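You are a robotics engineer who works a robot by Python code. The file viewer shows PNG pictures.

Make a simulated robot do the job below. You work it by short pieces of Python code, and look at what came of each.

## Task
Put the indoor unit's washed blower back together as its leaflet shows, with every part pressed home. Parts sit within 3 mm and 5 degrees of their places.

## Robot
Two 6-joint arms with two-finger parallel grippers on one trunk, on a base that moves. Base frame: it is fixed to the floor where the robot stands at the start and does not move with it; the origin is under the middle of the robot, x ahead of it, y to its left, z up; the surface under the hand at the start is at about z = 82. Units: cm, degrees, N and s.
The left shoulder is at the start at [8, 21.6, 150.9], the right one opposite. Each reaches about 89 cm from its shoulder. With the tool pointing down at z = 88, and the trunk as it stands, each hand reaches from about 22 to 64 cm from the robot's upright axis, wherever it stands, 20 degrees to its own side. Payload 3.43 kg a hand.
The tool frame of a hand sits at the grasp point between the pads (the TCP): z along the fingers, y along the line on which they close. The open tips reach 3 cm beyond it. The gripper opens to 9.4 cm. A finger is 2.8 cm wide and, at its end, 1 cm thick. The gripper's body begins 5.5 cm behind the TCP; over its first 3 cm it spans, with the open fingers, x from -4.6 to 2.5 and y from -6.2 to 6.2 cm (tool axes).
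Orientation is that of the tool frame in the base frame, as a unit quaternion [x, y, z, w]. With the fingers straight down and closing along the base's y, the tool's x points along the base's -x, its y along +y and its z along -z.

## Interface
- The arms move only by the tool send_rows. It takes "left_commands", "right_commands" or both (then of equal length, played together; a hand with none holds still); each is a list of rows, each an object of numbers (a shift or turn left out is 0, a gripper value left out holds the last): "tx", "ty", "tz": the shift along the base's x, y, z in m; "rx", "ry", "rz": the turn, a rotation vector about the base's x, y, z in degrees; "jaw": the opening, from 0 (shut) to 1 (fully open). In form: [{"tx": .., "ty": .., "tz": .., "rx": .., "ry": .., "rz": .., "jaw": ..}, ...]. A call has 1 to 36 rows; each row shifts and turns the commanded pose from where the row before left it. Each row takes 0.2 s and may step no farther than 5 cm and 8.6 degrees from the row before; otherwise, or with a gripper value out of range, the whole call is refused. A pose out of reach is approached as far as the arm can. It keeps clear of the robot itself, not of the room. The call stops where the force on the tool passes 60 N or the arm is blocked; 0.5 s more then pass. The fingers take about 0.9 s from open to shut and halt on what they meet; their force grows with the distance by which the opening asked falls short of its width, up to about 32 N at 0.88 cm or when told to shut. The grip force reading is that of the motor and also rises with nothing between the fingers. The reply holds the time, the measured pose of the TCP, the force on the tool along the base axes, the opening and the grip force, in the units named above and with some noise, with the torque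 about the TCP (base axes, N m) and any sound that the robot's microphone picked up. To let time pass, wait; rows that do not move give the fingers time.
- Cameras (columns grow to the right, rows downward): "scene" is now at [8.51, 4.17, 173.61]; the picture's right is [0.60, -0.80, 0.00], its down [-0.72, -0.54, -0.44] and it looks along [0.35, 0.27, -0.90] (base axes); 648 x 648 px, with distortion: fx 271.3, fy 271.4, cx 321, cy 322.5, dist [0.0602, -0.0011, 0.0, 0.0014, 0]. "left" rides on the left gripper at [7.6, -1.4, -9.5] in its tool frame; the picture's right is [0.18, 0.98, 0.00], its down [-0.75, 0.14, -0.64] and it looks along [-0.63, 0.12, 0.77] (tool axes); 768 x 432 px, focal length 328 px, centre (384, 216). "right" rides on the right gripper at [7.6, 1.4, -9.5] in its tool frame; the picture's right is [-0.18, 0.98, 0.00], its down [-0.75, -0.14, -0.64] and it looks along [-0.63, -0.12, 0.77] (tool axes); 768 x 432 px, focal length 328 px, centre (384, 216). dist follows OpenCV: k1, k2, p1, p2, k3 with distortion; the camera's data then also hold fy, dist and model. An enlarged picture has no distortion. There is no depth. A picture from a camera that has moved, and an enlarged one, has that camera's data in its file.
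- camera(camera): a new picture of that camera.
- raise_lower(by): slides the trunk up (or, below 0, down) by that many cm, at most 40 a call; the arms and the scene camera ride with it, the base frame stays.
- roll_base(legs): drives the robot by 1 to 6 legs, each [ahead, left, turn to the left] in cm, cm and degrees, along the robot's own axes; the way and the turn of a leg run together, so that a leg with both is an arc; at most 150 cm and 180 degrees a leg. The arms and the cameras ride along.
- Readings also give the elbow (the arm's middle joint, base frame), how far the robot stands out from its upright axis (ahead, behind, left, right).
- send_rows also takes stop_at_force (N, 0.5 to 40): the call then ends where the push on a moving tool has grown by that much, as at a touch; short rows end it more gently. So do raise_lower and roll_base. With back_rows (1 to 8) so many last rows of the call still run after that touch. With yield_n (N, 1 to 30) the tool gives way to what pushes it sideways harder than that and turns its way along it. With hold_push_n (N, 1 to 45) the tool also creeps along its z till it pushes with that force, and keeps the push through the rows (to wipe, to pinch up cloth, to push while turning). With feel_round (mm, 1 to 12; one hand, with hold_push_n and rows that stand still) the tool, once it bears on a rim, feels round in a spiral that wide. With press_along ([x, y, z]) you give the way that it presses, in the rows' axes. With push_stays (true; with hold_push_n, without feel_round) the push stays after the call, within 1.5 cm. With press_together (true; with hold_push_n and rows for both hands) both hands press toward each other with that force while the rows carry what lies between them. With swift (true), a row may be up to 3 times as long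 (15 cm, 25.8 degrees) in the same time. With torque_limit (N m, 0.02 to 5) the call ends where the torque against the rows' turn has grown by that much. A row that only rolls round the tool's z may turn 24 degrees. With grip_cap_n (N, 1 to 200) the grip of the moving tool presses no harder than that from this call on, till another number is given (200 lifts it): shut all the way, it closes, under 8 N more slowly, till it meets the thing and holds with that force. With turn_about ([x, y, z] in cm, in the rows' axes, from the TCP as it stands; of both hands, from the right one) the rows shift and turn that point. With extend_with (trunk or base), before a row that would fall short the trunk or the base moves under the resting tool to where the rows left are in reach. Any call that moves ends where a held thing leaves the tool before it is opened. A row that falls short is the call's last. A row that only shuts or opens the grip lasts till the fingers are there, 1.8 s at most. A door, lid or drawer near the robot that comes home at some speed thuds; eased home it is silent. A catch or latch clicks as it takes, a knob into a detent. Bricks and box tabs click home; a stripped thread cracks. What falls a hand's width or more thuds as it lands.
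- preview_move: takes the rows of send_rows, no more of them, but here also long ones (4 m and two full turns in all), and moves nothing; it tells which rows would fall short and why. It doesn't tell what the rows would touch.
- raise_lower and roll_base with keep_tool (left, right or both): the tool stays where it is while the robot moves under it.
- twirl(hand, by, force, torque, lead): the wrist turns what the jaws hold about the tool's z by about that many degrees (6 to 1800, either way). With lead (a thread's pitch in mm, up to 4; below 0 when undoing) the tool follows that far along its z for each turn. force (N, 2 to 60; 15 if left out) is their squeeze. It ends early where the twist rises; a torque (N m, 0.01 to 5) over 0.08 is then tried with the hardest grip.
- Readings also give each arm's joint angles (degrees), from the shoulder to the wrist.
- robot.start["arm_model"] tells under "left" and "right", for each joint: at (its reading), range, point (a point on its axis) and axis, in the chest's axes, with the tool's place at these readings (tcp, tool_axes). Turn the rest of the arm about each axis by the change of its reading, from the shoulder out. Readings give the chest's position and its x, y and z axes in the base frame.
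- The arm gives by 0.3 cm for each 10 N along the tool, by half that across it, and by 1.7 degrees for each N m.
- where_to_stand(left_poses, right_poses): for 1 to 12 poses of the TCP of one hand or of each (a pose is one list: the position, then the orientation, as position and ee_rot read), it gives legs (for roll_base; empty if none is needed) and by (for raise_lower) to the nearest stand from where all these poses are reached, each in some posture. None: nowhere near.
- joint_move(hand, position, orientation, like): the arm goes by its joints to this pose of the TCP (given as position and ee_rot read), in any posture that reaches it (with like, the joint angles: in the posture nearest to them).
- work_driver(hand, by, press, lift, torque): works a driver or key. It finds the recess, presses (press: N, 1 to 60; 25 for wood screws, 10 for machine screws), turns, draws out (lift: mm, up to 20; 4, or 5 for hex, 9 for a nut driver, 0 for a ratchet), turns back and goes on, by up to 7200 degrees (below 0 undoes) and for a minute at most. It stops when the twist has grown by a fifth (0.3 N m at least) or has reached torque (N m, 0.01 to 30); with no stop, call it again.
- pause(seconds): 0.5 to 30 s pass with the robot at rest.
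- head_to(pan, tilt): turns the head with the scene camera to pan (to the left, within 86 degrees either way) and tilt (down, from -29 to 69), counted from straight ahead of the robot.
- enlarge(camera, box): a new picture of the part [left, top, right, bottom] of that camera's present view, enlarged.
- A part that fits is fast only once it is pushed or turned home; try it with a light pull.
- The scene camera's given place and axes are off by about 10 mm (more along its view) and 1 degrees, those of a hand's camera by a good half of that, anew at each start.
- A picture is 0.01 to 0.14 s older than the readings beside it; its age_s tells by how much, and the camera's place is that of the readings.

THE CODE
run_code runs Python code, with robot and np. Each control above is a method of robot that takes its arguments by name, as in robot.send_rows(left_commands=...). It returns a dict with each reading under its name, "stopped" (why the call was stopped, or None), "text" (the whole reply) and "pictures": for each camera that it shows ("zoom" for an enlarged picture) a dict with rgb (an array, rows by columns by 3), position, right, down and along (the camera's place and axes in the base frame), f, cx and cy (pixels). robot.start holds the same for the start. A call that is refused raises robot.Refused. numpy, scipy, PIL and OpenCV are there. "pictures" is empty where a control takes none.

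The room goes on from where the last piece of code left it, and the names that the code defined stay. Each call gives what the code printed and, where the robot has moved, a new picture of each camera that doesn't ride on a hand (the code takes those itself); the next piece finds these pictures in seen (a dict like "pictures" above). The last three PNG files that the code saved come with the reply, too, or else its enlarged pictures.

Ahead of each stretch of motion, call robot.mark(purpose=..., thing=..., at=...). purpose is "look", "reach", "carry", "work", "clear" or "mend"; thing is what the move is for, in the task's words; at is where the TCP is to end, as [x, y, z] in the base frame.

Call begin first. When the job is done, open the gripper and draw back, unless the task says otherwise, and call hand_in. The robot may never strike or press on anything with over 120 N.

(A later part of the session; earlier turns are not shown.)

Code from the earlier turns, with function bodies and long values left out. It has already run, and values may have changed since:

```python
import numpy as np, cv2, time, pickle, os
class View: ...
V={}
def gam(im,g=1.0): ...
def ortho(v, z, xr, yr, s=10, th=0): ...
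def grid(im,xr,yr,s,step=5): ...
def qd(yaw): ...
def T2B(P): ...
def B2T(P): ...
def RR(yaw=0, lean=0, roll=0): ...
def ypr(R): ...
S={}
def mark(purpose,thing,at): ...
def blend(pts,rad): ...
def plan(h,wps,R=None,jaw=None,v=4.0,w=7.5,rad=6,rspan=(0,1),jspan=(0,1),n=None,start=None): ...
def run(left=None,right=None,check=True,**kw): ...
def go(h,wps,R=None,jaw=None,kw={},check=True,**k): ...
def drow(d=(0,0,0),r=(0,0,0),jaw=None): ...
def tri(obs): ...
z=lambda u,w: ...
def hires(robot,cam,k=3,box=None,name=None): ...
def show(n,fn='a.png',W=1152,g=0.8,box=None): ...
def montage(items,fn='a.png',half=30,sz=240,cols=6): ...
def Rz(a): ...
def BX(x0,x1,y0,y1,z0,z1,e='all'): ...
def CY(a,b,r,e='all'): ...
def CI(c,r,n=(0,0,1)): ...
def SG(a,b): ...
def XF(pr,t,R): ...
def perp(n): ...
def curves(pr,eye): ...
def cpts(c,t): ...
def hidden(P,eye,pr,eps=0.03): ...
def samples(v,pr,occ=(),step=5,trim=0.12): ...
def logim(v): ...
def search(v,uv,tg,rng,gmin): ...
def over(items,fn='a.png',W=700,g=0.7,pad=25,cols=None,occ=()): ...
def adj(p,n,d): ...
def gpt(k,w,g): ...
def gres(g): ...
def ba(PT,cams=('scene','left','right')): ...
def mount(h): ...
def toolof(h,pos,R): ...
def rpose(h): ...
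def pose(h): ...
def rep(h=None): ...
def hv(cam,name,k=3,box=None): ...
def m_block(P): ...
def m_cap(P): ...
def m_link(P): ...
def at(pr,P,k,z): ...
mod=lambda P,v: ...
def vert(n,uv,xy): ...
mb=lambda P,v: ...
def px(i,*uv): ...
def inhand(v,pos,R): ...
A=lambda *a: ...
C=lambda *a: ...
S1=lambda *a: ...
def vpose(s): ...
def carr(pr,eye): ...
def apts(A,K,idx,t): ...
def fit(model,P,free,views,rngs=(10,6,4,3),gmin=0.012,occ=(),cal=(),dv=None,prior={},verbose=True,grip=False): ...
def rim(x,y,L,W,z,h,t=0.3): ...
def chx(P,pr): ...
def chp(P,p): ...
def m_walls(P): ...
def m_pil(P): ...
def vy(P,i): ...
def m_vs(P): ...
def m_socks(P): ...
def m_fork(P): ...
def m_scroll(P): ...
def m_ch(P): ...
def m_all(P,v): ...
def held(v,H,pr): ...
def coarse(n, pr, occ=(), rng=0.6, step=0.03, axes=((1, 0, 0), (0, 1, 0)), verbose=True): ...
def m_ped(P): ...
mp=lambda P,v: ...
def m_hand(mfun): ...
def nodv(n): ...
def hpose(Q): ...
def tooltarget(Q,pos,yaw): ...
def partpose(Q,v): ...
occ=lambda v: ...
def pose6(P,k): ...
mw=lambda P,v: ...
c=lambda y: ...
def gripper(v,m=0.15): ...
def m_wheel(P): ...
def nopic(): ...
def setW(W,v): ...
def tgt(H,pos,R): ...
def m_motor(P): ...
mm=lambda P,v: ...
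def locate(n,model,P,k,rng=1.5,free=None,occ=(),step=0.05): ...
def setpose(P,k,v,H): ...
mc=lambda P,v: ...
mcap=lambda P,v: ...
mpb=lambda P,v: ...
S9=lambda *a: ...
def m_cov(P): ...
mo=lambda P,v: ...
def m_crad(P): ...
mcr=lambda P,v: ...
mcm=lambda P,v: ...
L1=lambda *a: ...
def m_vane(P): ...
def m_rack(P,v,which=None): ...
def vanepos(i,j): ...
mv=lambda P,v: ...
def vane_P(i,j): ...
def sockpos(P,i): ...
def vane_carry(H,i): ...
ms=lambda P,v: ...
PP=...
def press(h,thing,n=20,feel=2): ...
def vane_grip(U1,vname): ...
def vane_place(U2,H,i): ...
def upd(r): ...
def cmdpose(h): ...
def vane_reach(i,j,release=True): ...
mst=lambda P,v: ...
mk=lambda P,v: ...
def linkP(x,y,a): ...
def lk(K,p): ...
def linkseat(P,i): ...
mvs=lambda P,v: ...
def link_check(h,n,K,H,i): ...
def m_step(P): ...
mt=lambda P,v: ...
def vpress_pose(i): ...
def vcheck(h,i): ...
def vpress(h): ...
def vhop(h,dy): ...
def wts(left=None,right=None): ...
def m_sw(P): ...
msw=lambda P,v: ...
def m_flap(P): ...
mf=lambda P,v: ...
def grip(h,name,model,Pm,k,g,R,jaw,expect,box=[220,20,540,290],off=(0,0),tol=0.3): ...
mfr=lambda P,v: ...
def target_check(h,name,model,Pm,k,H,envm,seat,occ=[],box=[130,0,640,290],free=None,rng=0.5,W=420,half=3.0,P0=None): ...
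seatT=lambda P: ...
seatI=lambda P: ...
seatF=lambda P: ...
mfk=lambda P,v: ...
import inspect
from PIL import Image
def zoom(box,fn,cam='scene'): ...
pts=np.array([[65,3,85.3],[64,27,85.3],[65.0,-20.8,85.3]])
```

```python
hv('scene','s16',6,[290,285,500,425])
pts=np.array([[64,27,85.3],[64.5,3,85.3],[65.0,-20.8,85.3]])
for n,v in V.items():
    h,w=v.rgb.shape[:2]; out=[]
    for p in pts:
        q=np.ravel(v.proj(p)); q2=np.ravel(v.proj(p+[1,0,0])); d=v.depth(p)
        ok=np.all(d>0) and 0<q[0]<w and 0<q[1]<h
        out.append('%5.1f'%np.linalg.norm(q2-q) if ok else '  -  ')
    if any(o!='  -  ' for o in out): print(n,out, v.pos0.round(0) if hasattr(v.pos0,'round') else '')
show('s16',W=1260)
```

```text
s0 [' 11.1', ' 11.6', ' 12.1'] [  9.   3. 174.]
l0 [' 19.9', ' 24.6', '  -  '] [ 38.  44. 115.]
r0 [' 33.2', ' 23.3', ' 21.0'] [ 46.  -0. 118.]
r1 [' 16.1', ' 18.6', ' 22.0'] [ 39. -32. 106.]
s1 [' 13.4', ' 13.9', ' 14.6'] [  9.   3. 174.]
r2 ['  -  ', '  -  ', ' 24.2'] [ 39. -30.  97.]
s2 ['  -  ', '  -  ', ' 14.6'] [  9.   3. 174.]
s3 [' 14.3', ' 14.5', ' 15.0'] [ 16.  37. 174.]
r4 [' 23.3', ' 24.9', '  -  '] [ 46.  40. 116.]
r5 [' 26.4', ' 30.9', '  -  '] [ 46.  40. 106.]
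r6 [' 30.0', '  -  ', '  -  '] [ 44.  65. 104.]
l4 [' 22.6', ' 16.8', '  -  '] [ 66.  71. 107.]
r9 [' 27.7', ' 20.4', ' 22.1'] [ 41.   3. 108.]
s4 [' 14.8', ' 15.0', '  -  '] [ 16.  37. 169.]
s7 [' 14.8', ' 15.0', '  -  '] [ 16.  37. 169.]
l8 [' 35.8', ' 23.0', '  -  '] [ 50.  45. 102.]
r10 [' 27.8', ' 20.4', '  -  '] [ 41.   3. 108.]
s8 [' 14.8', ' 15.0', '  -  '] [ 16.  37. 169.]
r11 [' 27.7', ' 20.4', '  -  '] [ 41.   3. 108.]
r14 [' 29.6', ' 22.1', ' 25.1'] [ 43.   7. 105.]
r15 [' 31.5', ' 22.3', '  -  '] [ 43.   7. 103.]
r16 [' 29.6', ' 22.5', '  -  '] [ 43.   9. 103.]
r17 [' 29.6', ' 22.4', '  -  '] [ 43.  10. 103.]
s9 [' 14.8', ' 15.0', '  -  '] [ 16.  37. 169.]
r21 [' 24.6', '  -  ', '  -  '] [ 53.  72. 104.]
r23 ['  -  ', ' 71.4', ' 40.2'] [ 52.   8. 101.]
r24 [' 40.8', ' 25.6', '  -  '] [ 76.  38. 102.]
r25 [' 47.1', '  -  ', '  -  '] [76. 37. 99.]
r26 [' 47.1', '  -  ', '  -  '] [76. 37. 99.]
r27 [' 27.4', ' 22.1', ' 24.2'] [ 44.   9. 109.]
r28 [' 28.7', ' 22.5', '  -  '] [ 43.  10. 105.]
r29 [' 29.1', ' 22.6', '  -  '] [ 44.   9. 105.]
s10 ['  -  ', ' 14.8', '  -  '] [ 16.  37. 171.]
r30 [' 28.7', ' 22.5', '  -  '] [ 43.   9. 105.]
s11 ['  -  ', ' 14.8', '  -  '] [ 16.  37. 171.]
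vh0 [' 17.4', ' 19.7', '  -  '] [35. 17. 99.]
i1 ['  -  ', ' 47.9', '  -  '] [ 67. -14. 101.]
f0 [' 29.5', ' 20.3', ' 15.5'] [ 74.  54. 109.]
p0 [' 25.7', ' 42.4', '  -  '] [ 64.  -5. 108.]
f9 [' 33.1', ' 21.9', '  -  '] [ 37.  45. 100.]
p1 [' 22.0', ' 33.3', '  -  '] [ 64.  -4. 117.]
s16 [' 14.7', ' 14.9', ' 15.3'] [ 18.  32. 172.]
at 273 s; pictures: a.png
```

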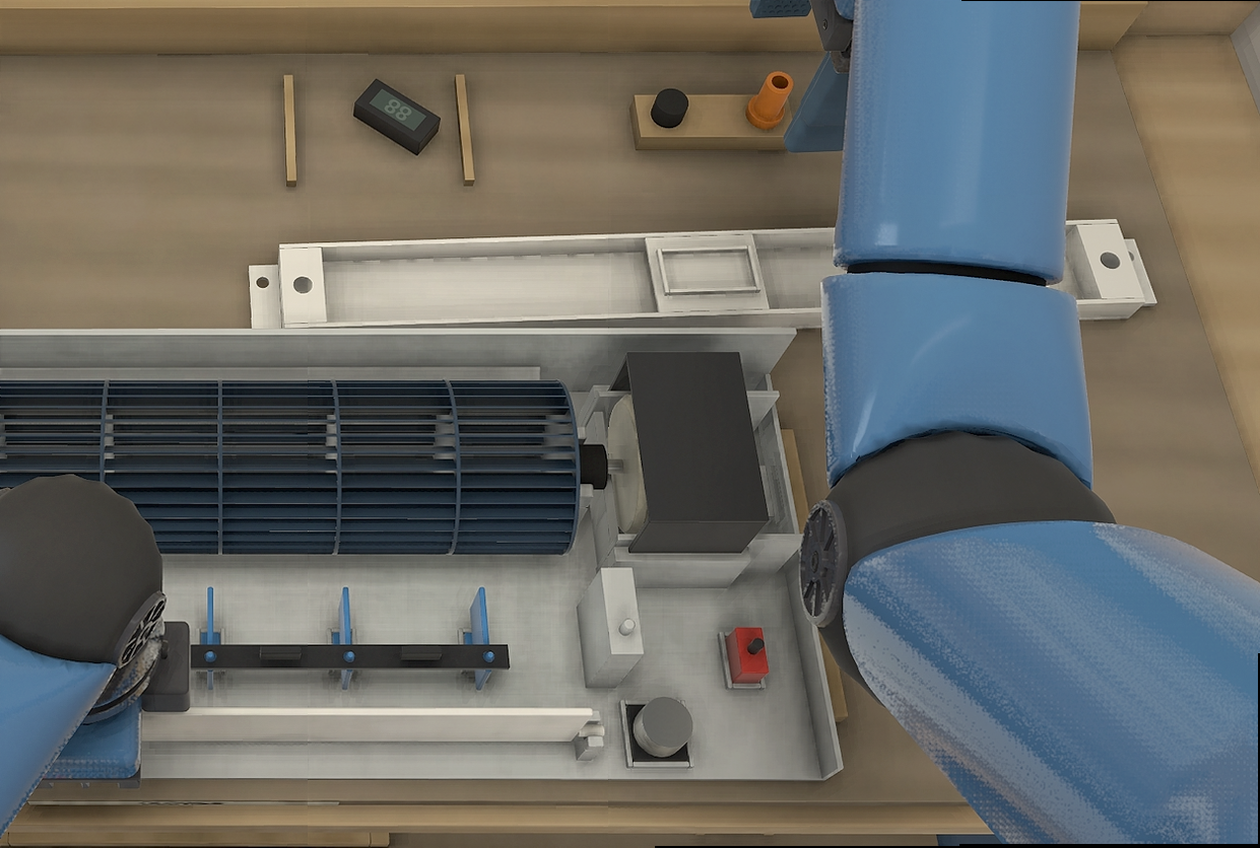

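```python
v=V['s16']; sc=v.rgb.shape[1]/1260
def H16(u,w,z): return np.ravel(v.hit(np.array([u,w])*sc,z)).round(2)
for nm,u,w,z in [('TLfar',279,244,85.3),('TLnear',283,327,85.3),('TRfar',1115,219,85.3),('TRnear',1145,299,85.3),('holeL',302,285,85.3),('holeR',1110,261,85.3),('tabLfar',249,265,83.35),('tabhole',262,283,83.35),('tabRnear',1157,302,83.35),('tabRfar',1135,239,83.35),('blk',322,247,85.3),('brL',646,238,85.3),('brR',752,235,85.3),('rim',657,248,85.8),('rim',754,244,85.8),('rim',663,293,85.8),('rim',761,290,85.8)]:
    print(nm,H16(u,w,z))
show('p0','a.png',W=1400)
show('r24','b.png',W=1400)
show('i1','c.png',W=1000)
```

```text
TLfar [66.63 28.02 85.3 ]
TLnear [61.12 27.95 85.3 ]
TRfar [ 67.84 -21.88  85.3 ]
TRnear [ 62.46 -22.09  85.3 ]
holeL [63.86 26.75 85.3 ]
holeR [ 64.99 -20.78  85.3 ]
tabLfar [66.29 29.78 83.35]
tabhole [65.05 29.02 83.35]
tabRnear [ 63.26 -23.98  83.35]
tabRfar [ 67.55 -23.92  83.35]
blk [66.4  25.47 85.3 ]
brL [66.82  6.18 85.3 ]
brR [66.96 -0.13 85.3 ]
rim [65.86  5.78 85.8 ]
rim [66.07  0.04 85.8 ]
rim [62.86  5.87 85.8 ]
rim [63.    0.17 85.8 ]
at 273 s; pictures: a.png, b.png, c.png
```

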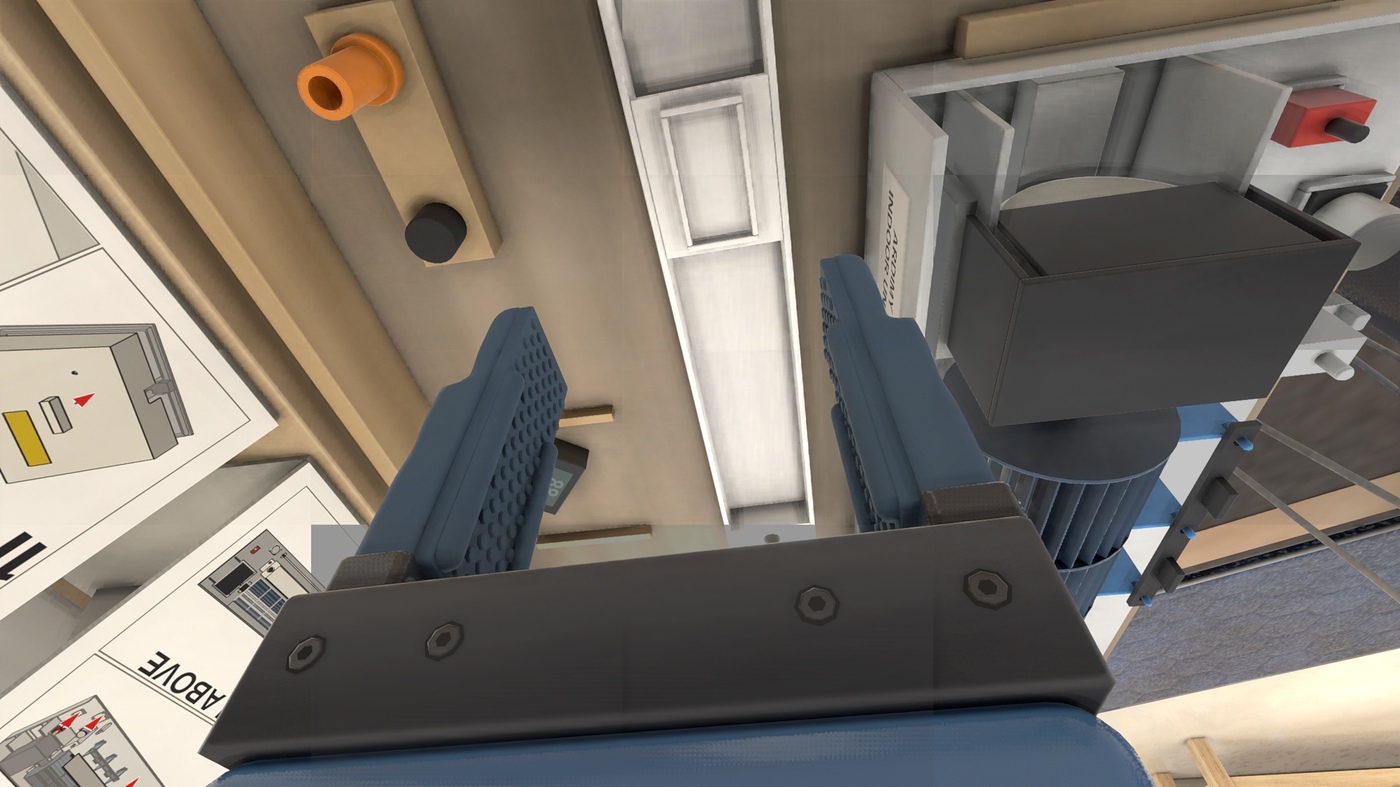

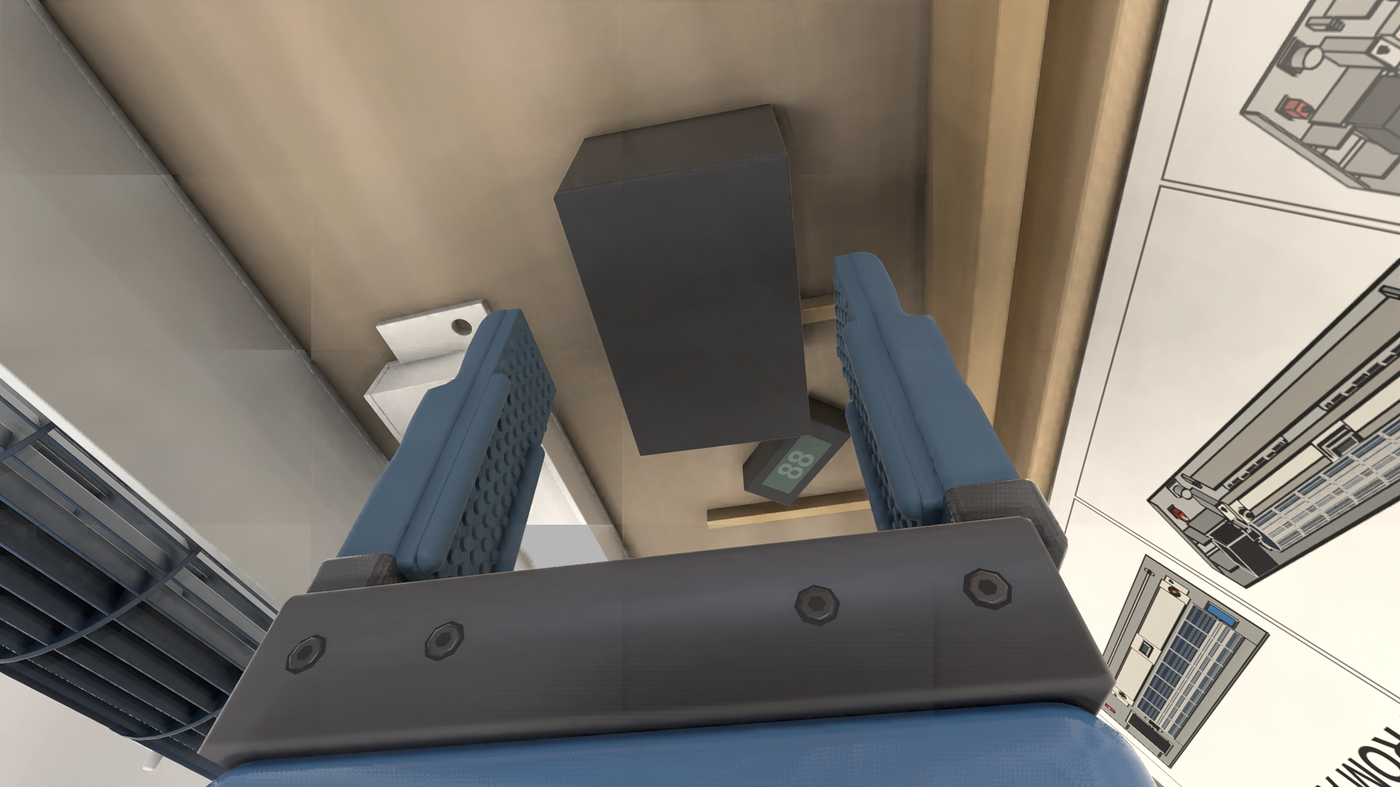

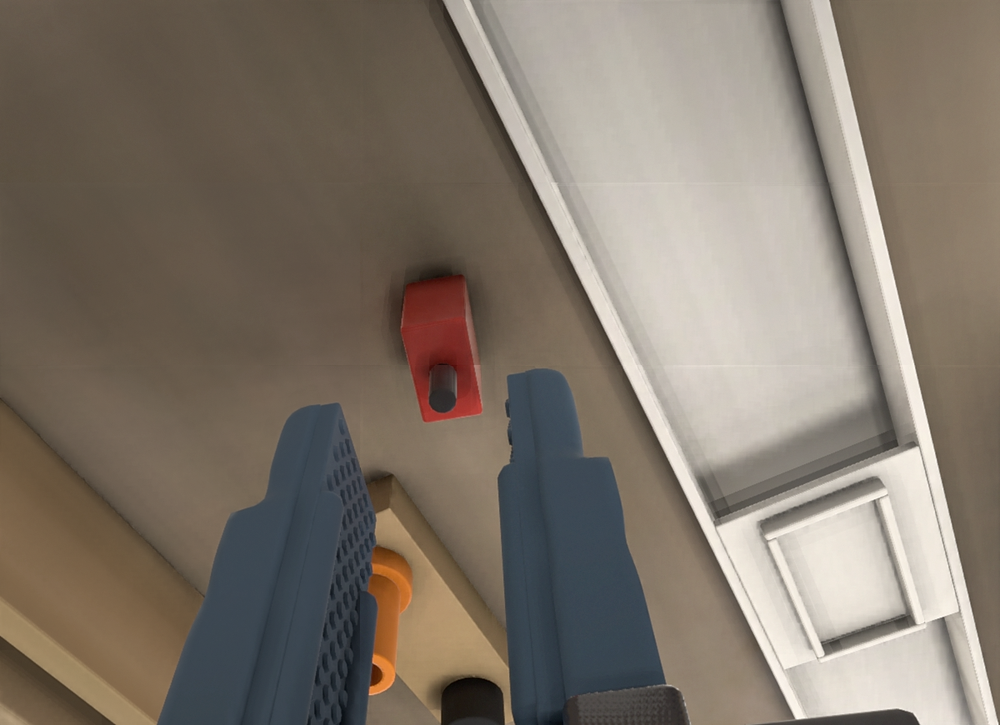

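```python
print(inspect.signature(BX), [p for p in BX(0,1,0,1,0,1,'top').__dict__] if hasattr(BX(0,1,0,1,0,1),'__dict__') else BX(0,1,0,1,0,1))
print(rim(0,0,4,2,0,0.5))
print(CI((0,0,0),1), SG((0,0,0),(1,0,0)), CY((0,0,0),(0,0,1),1))
print(m_pil(PP))
nopic()
```

```text
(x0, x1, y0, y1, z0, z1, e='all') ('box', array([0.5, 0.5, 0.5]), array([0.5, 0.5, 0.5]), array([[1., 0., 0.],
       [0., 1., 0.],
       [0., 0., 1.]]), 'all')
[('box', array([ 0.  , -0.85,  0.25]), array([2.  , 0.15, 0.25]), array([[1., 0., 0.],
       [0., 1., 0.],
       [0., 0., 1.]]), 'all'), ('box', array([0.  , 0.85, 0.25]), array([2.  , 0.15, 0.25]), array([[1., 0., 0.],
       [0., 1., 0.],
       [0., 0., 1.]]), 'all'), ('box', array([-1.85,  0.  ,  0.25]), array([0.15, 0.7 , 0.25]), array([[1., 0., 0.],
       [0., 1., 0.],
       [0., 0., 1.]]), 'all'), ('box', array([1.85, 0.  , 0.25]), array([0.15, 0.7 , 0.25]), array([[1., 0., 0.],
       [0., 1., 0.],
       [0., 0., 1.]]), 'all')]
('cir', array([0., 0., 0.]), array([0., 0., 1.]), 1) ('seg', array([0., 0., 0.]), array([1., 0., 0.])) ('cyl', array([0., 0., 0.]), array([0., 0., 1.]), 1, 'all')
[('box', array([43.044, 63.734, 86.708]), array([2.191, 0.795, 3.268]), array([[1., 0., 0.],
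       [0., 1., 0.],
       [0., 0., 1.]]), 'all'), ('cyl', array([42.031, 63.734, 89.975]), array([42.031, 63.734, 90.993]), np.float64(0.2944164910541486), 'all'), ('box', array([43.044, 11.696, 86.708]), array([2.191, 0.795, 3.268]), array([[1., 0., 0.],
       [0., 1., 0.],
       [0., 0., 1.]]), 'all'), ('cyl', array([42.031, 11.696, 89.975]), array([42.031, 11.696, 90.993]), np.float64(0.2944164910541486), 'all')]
at 273 s; pictures: n.png
```

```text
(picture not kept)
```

```python
NP=dict(NL=50.0,NW=5.4,NH=2.3,Nt=0.25,Nb=2.5,Nhy=23.8,Nhx=0.0,Nhr=0.6,NtL=2.0,NtW=4.4,Ntx=0.0,NtT=0.3,Nsy=26.0,Nsx=-1.2,Nsr=0.4,NB=6.2,NBz=2.3,NrL=5.7,NrW=3.1,Nrh=0.5,Nrt=0.3,Nrx=0.0,Nx=64.45,Ny=3.0,Nz=83.02,Na=181.4,Npa=0,Nra=0)
def m_pan(P):
    L,W,H,t=P['NL']/2,P['NW']/2,P['NH'],P['Nt']
    pr=[BX(-W,-W+t,-L,L,0,H),BX(W-t,W,-L,L,0,H),BX(-W,W,-L,L,0,0.3,'none')]
    for s in (-1,1):
        y0,y1=sorted([s*L,s*(L-P['Nb'])]); pr.append(BX(-W+t,W-t,y0,y1,0,H))
        pr.append(CI((P['Nhx'],s*P['Nhy'],H+0.005),P['Nhr']))
        y0,y1=sorted([s*L,s*(L+P['NtL'])]); pr.append(BX(P['Ntx']-P['NtW']/2,P['Ntx']+P['NtW']/2,y0,y1,0,P['NtT']))
        pr.append(CI((P['Nsx'],s*P['Nsy'],P['NtT']+0.005),P['Nsr']))
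    pr.append(BX(-W+t,W-t,-P['NB']/2,P['NB']/2,P['NBz']-0.3,P['NBz']))
    pr+=rim(P['Nrx'],0,P['NrW'],P['NrL'],P['NBz'],P['Nrh'],P['Nrt'])
    return pr
mn=lambda P,v: XF(m_pan(P),*pose6(P,'N'))
try:
    over([('s16',mn(NP,None))],W=1300,g=0.9,pad=20)
except Exception as e:
    import traceback; traceback.print_exc()
over([(n,mn(NP,None),[64.45,3,85.3],5) for n in ['p0','p1','i1','s16']],fn='b.png',W=600,g=1.3)
```

```text
at 273 s; pictures: a.png
```

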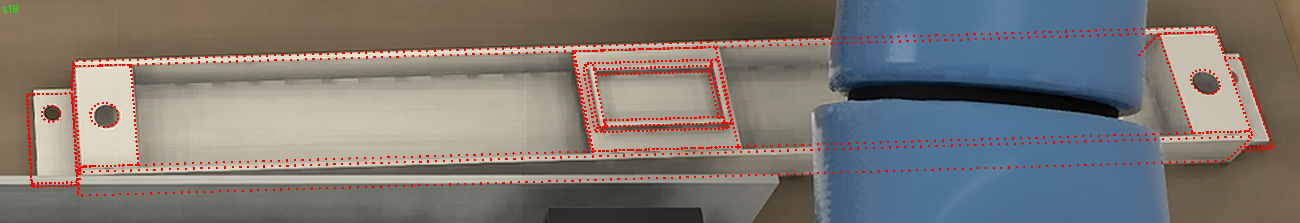

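```python
occ0=[BX(36,57.9,0.9,66.4,83,91.0)]
vs=['s16','s1','s3','p0','p1','i1','r24','r0','r9']
NP1=fit(mn,NP,['Nx','Ny','Na','NL','NW','NH','Nt','Nb','Nhy','Nhr','NtL','NtW','Ntx','NtT','Nsy','Nsx','Nsr','NB','NBz','NrL','NrW','Nrh','Nrt','Nrx','Nhx'],vs,rngs=(6,4,3,2),occ=occ0)
def ctr(P,p): 
    t,R=pose6(P,'N'); return np.array(t)+R@np.array(p)
over([(n,mn(NP1,None),ctr(NP1,(0,0,2.3)),4.2) for n in ['p0','p1','i1','s16','s1','s3']],fn='b.png',W=460,g=1.3,cols=3)
over([(n,mn(NP1,None),ctr(NP1,(0,s*25,1.3)),3.6) for n,s in [('s16',1),('s16',-1),('s1',1),('s1',-1),('r24',-1),('p1',-1)]],fn='c.png',W=460,g=1.3,cols=3)
```

```text
Nx=64.47 Ny=2.94 Na=181.40 NL=49.98 NW=5.60 NH=2.11 Nt=0.29 Nb=2.39 Nhy=23.82(0.03) Nhr=0.52 NtL=1.91 NtW=4.47(0.03) Ntx=-0.22 NtT=0.24 Nsy=25.97(0.03) Nsx=-1.21(0.03) Nsr=0.37 NB=6.34 NBz=2.27 NrL=5.53 NrW=2.94 Nrh=0.47 Nrt=0.21 Nrx=0.04 Nhx=0.00(0.03)
  s16:n977 med0.33 s1:n1112 med0.16 s3:n939 med0.22 p0:n1115 med0.67 p1:n1057 med0.59 i1:n516 med0.92 r24:n263 med0.59 r0:n1179 med0.51 r9:n581 med1.02
at 273 s; pictures: b.png, c.png
```

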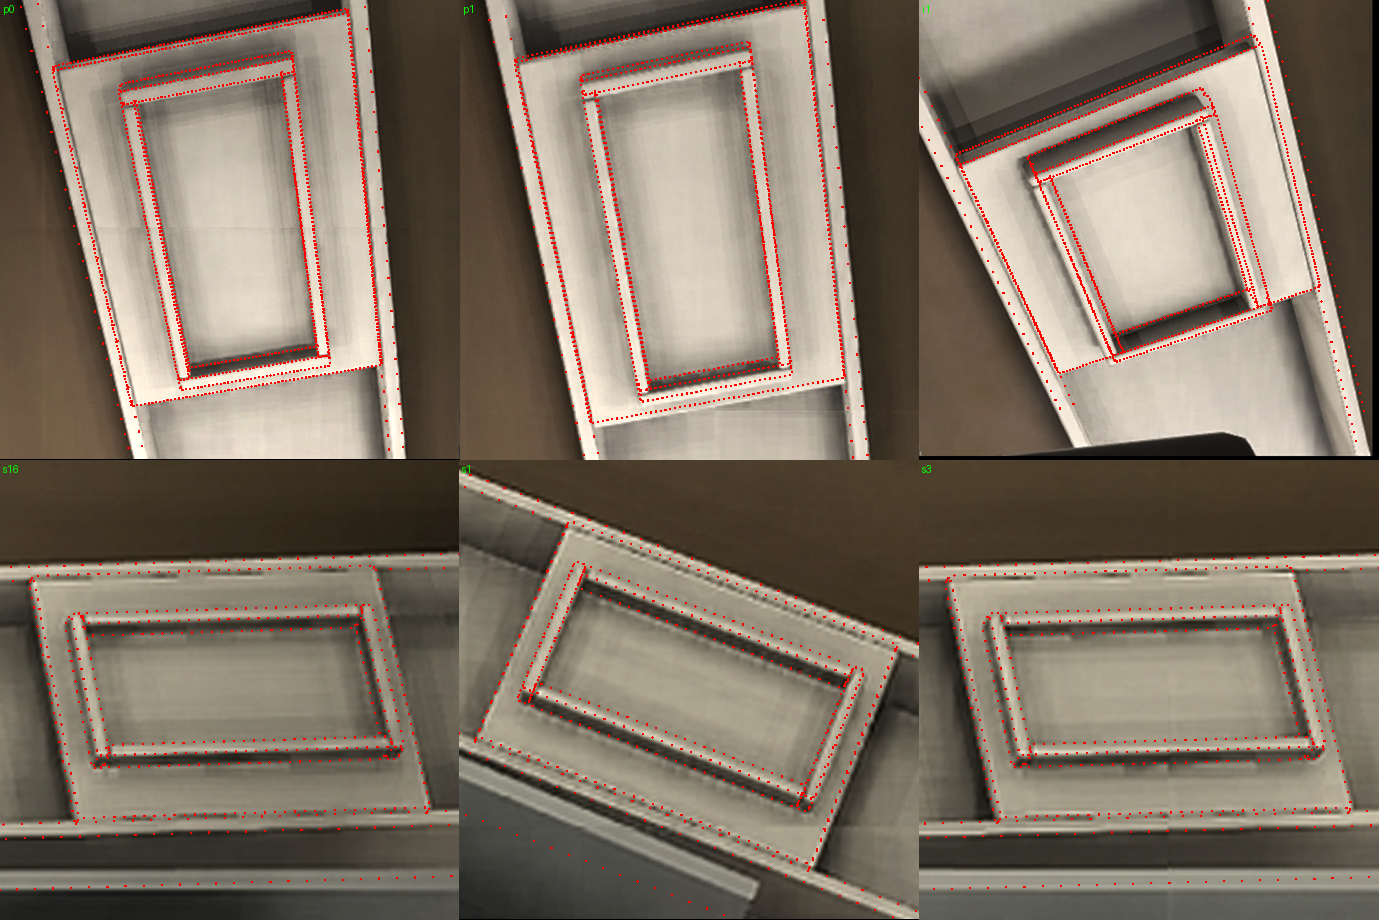

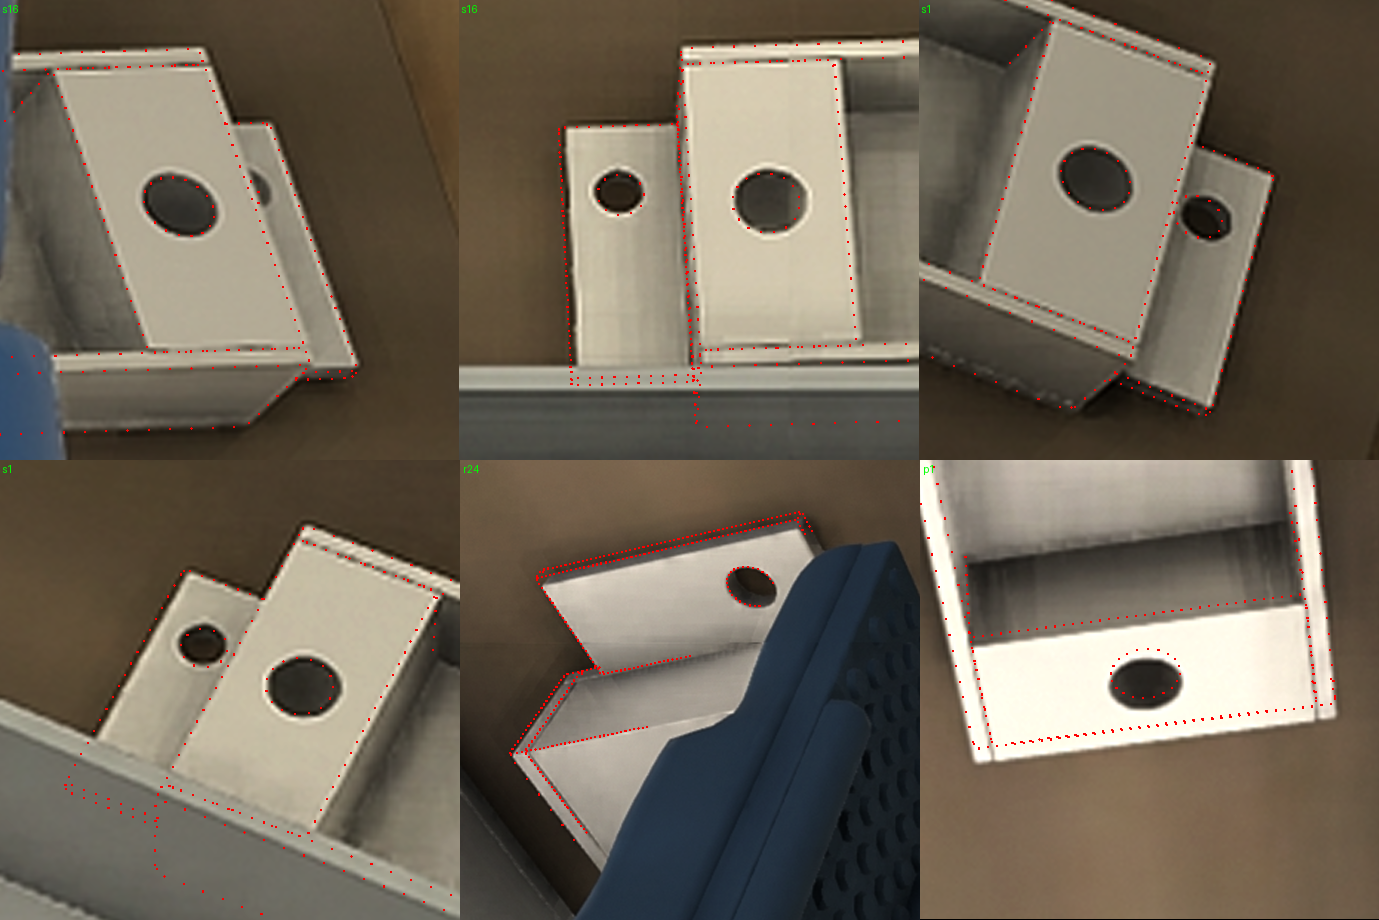

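```python
mn=lambda P,v: XF(m_pan(dict(P,NBz=P['NH'])),*pose6(P,'N'))
NP2=dict(NP1,NH=2.3,NtT=0.35,NW=5.55)
vs=['s16','s1','s3','p0','p1','i1','r24','r0']
NP2=fit(mn,NP2,['Nx','Ny','Na','NL','NW','NH','Nt','Nb','Nhy','Nhr','NtL','NtW','Ntx','NtT','Nsy','Nsx','Nsr','NB','NrL','NrW','Nrh','Nrt','Nrx','Nhx'],vs,rngs=(4,3,2),occ=occ0)
over([(n,mn(NP2,None),ctr(NP2,(0,0,2.3)),4.2) for n in ['p0','p1','i1','s16','s1','s3']],fn='b.png',W=460,g=1.3,cols=3)
over([(n,mn(NP2,None),ctr(NP2,(0,s*25,1.3)),3.6) for n,s in [('s16',1),('s16',-1),('s1',1),('s1',-1),('r24',-1),('p1',-1)]],fn='c.png',W=460,g=1.3,cols=3)
```

```text
Nx=64.45 Ny=2.94 Na=181.43 NL=49.94 NW=5.55 NH=2.26 Nt=0.28 Nb=2.44 Nhy=23.74(0.04) Nhr=0.53 NtL=1.93 NtW=4.48(0.03) Ntx=-0.25 NtT=0.23 Nsy=25.96(0.03) Nsx=-1.23(0.03) Nsr=0.37 NB=6.33 NrL=5.53 NrW=2.92 Nrh=0.48 Nrt=0.21 Nrx=0.02 Nhx=0.04(0.03)
  s16:n999 med0.26 s1:n1138 med0.40 s3:n954 med0.26 p0:n1120 med0.38 p1:n1046 med0.67 i1:n450 med0.85 r24:n201 med0.33 r0:n1147 med0.88
at 273 s; pictures: b.png, c.png
```

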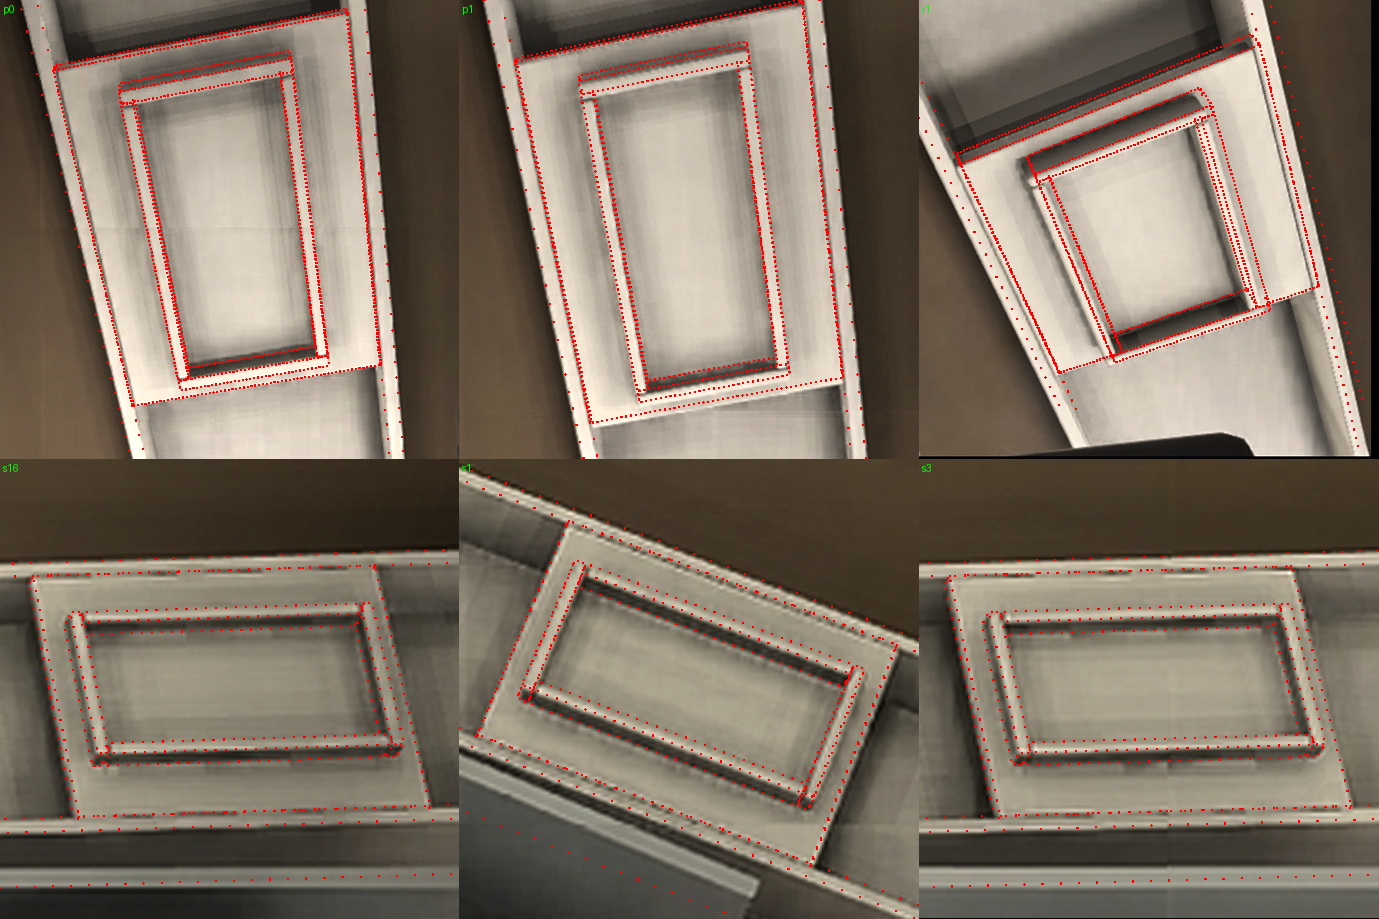

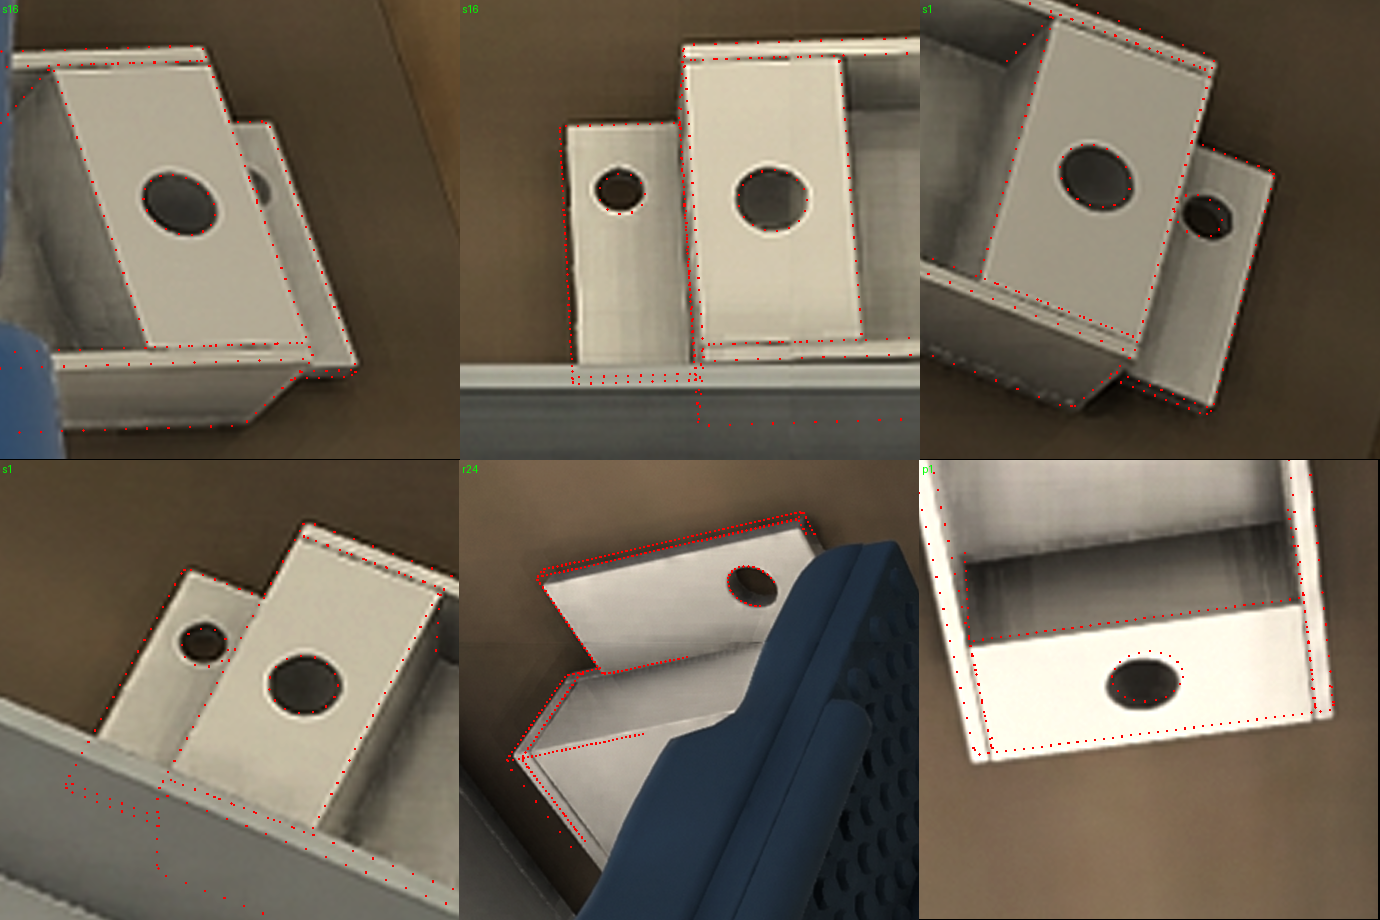

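```python
am=robot.start['arm_model']['right']
print(am.keys() if isinstance(am,dict) else type(am))
try:
    for j in am['joints']: print(j['at'],j['range'])
except Exception as e: print(am)
print(S['right_joint angles'] if 'right_joint angles' in S else S.keys())
hv('right','p1b',4,[560,280,768,432]); show('p1b','a.png',W=800)
show('s14','b.png',W=1200)
show('s9','c.png',W=1200)
```

```text
dict_keys(['at', 'range', 'point', 'axis', 'slides', 'tcp', 'tool_axes'])
{'at': [-32.54, 30.85, 0.0, 78.61, 0.01, -109.28, 32.52], 'range': [[-107.0, 107.0], [-66.0, 124.0], [0.0, 0.0], [2.0, 147.0], [-164.0, 164.0], [-115.0, 115.0], [-172.0, 172.0]], 'point': [[7.97, -21.58, 10.21], [7.97, -21.58, 0.02], [12.67, -18.58, -9.31], [26.32, -9.87, -29.19], [35.44, -4.05, -29.29], [52.6, 6.9, -22.09], [52.62, 6.91, -29.09]], 'axis': [[0.0002, 0.0001, -1.0], [0.538, -0.843, 0.0], [0.0, 0.0, 0.0], [0.538, -0.843, 0.0], [0.7947, 0.5072, 0.3334], [0.538, -0.843, -0.0001], [0.0028, 0.0019, -1.0]], 'slides': [False, False, False, False, False, False, False], 'tcp': [52.65, 6.94, -42.59], 'tool_axes': [[-1.0, -0.0005, -0.0028], [-0.0005, 1.0, 0.0019], [0.0028, 0.0019, -1.0]]}
[7.9, 27.3, 0.0, 86.4, -0.2, -114.0, -99.9]
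p1b tool [ 65.4    3.29 107.11] [91.64 -0.08  0.27] tries 1
at 273 s; pictures: a.png, b.png, c.png
```

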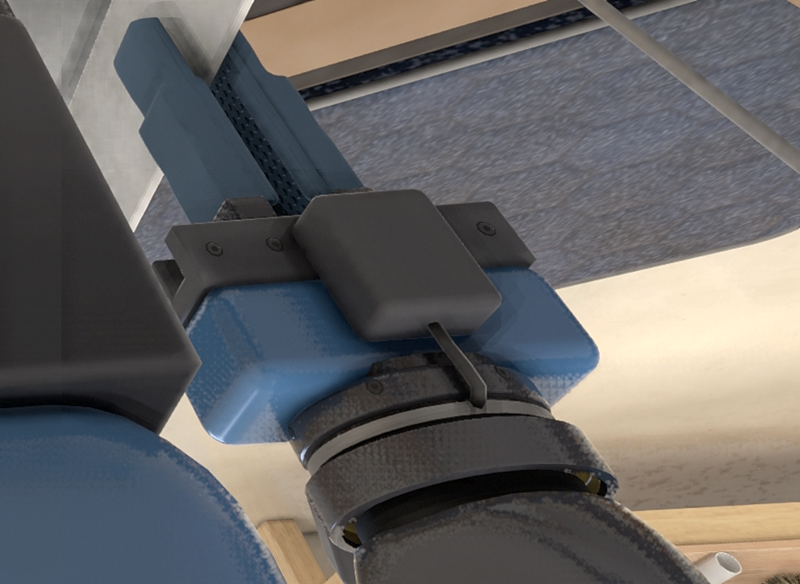

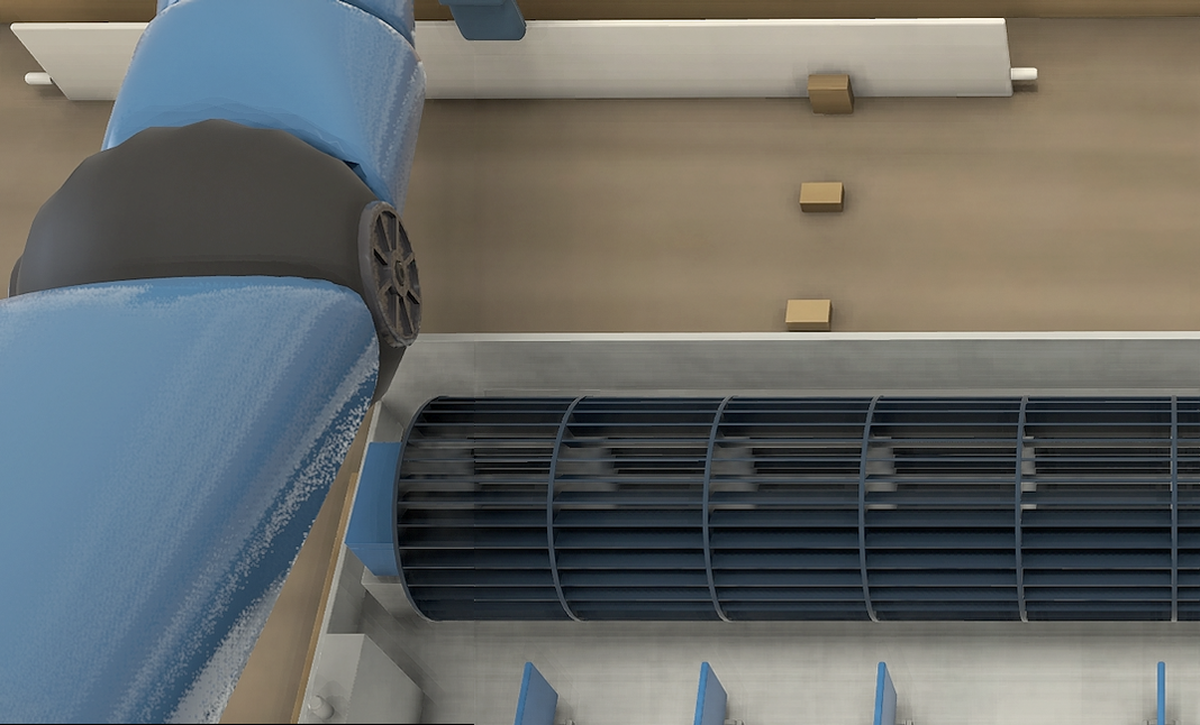

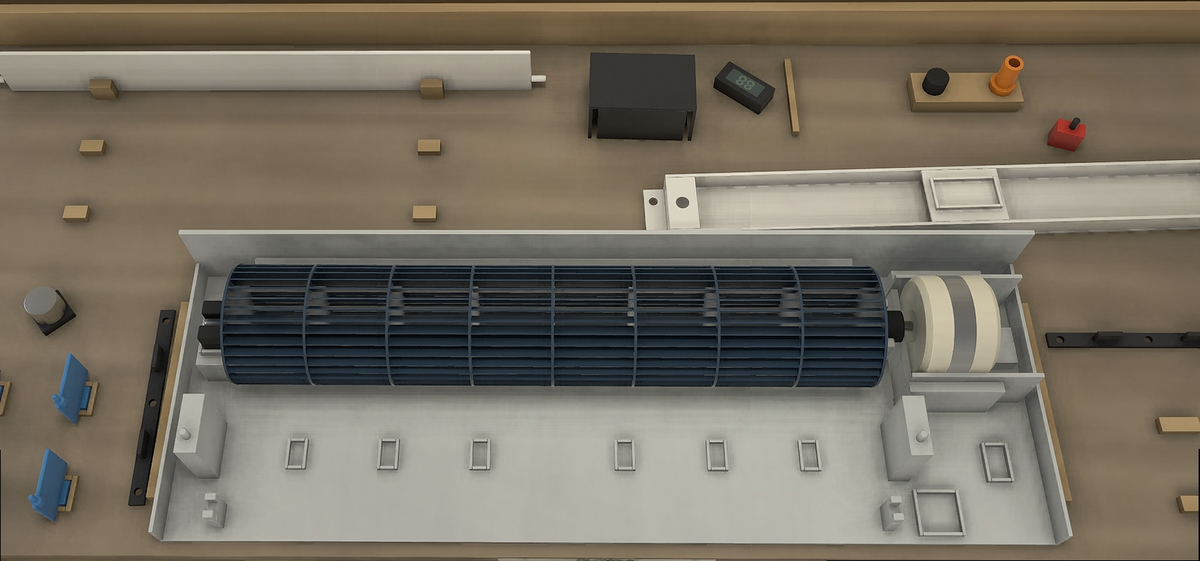

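```python
hv('scene','s17',6,[400,205,508,313])
t,R=pose('right')
pr=[CI(t+R@np.array([7.6,1.4,-9.5]),1.5)]+XF([BX(-4.6,2.5,-6.2,6.2,-8.5,-5.5)],t,R)
over([('s17',pr,t+[0,0,8],14)],W=900,g=0.6)
hv('left','l20',3)
over([('l20',pr,t+[0,0,8],14)],W=700,g=0.6,fn='b.png')
```

```text
l20 tool [38.08 37.82 90.48] [-90.46   0.11  -0.  ] tries 1
at 273 s; pictures: a.png, b.png
```

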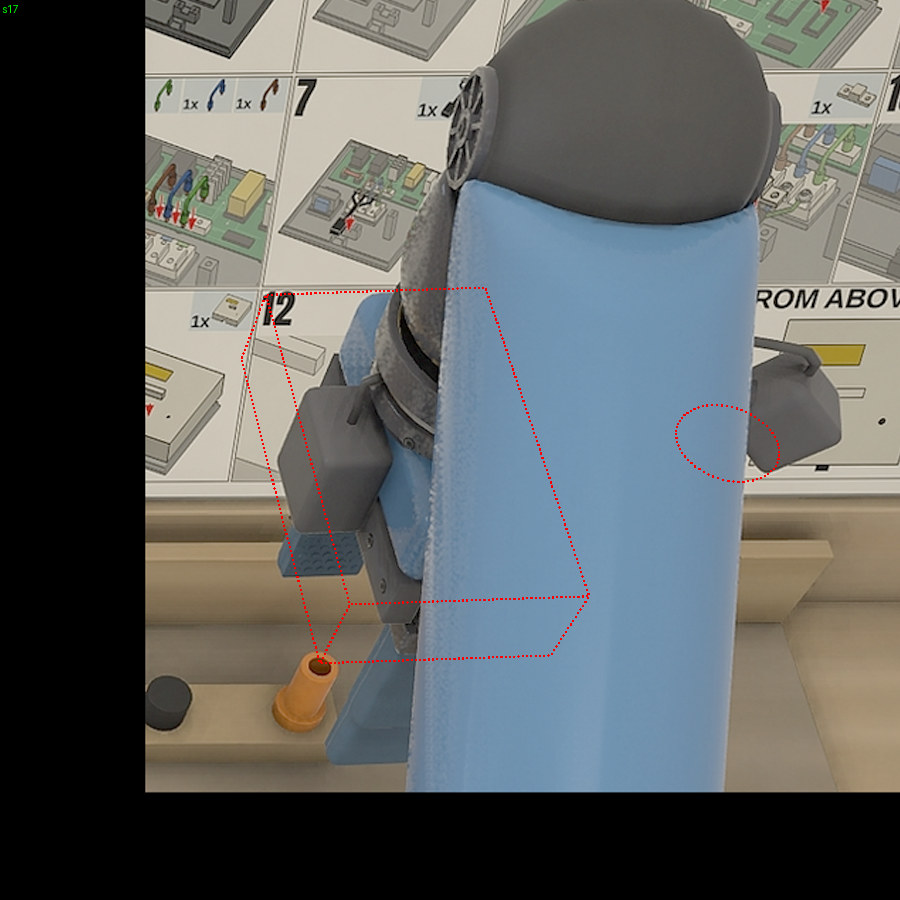

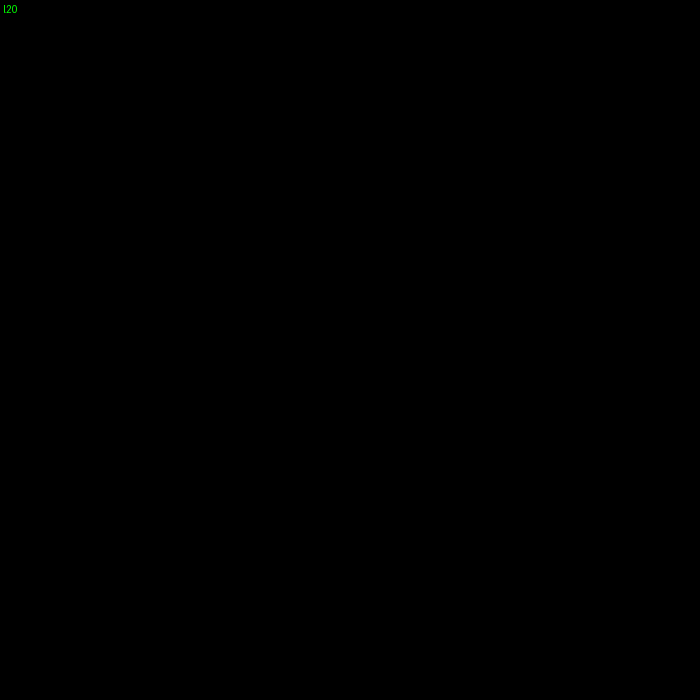

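```python
def U(n,u,w,W): s=V[n].rgb.shape[1]/W; return (n,np.array([u*s,w*s]))
def tri2(obs):
    A=np.zeros((3,3)); b=np.zeros(3)
    for n,uv in obs:
        p,d=V[n].ray(uv); p=np.ravel(p); d=np.ravel(d); d=d/np.linalg.norm(d); M=np.eye(3)-np.outer(d,d); A+=M; b+=M@p
    return np.linalg.solve(A,b).round(1)
print('leaflet corner',tri2([U('p1',355,315,1400),U('p0',278,422,1400)]), tri2([U('p1',378,350,1400),U('p0',310,458,1400)]))
print('arrow 11',tri2([U('p1',224,274,1400),U('p0',85,400,1400)]))
show('l20','a.png',W=1000); show('f3','b.png',W=1000) ; show('p1','c.png',W=700,box=[1900,0,2304,400])
```

```text
leaflet corner [85.7 10.  88.1] [85.7 12.6 88. ]
arrow 11 [87.4  4.9 92.1]
at 273 s; pictures: a.png, b.png, c.png
```

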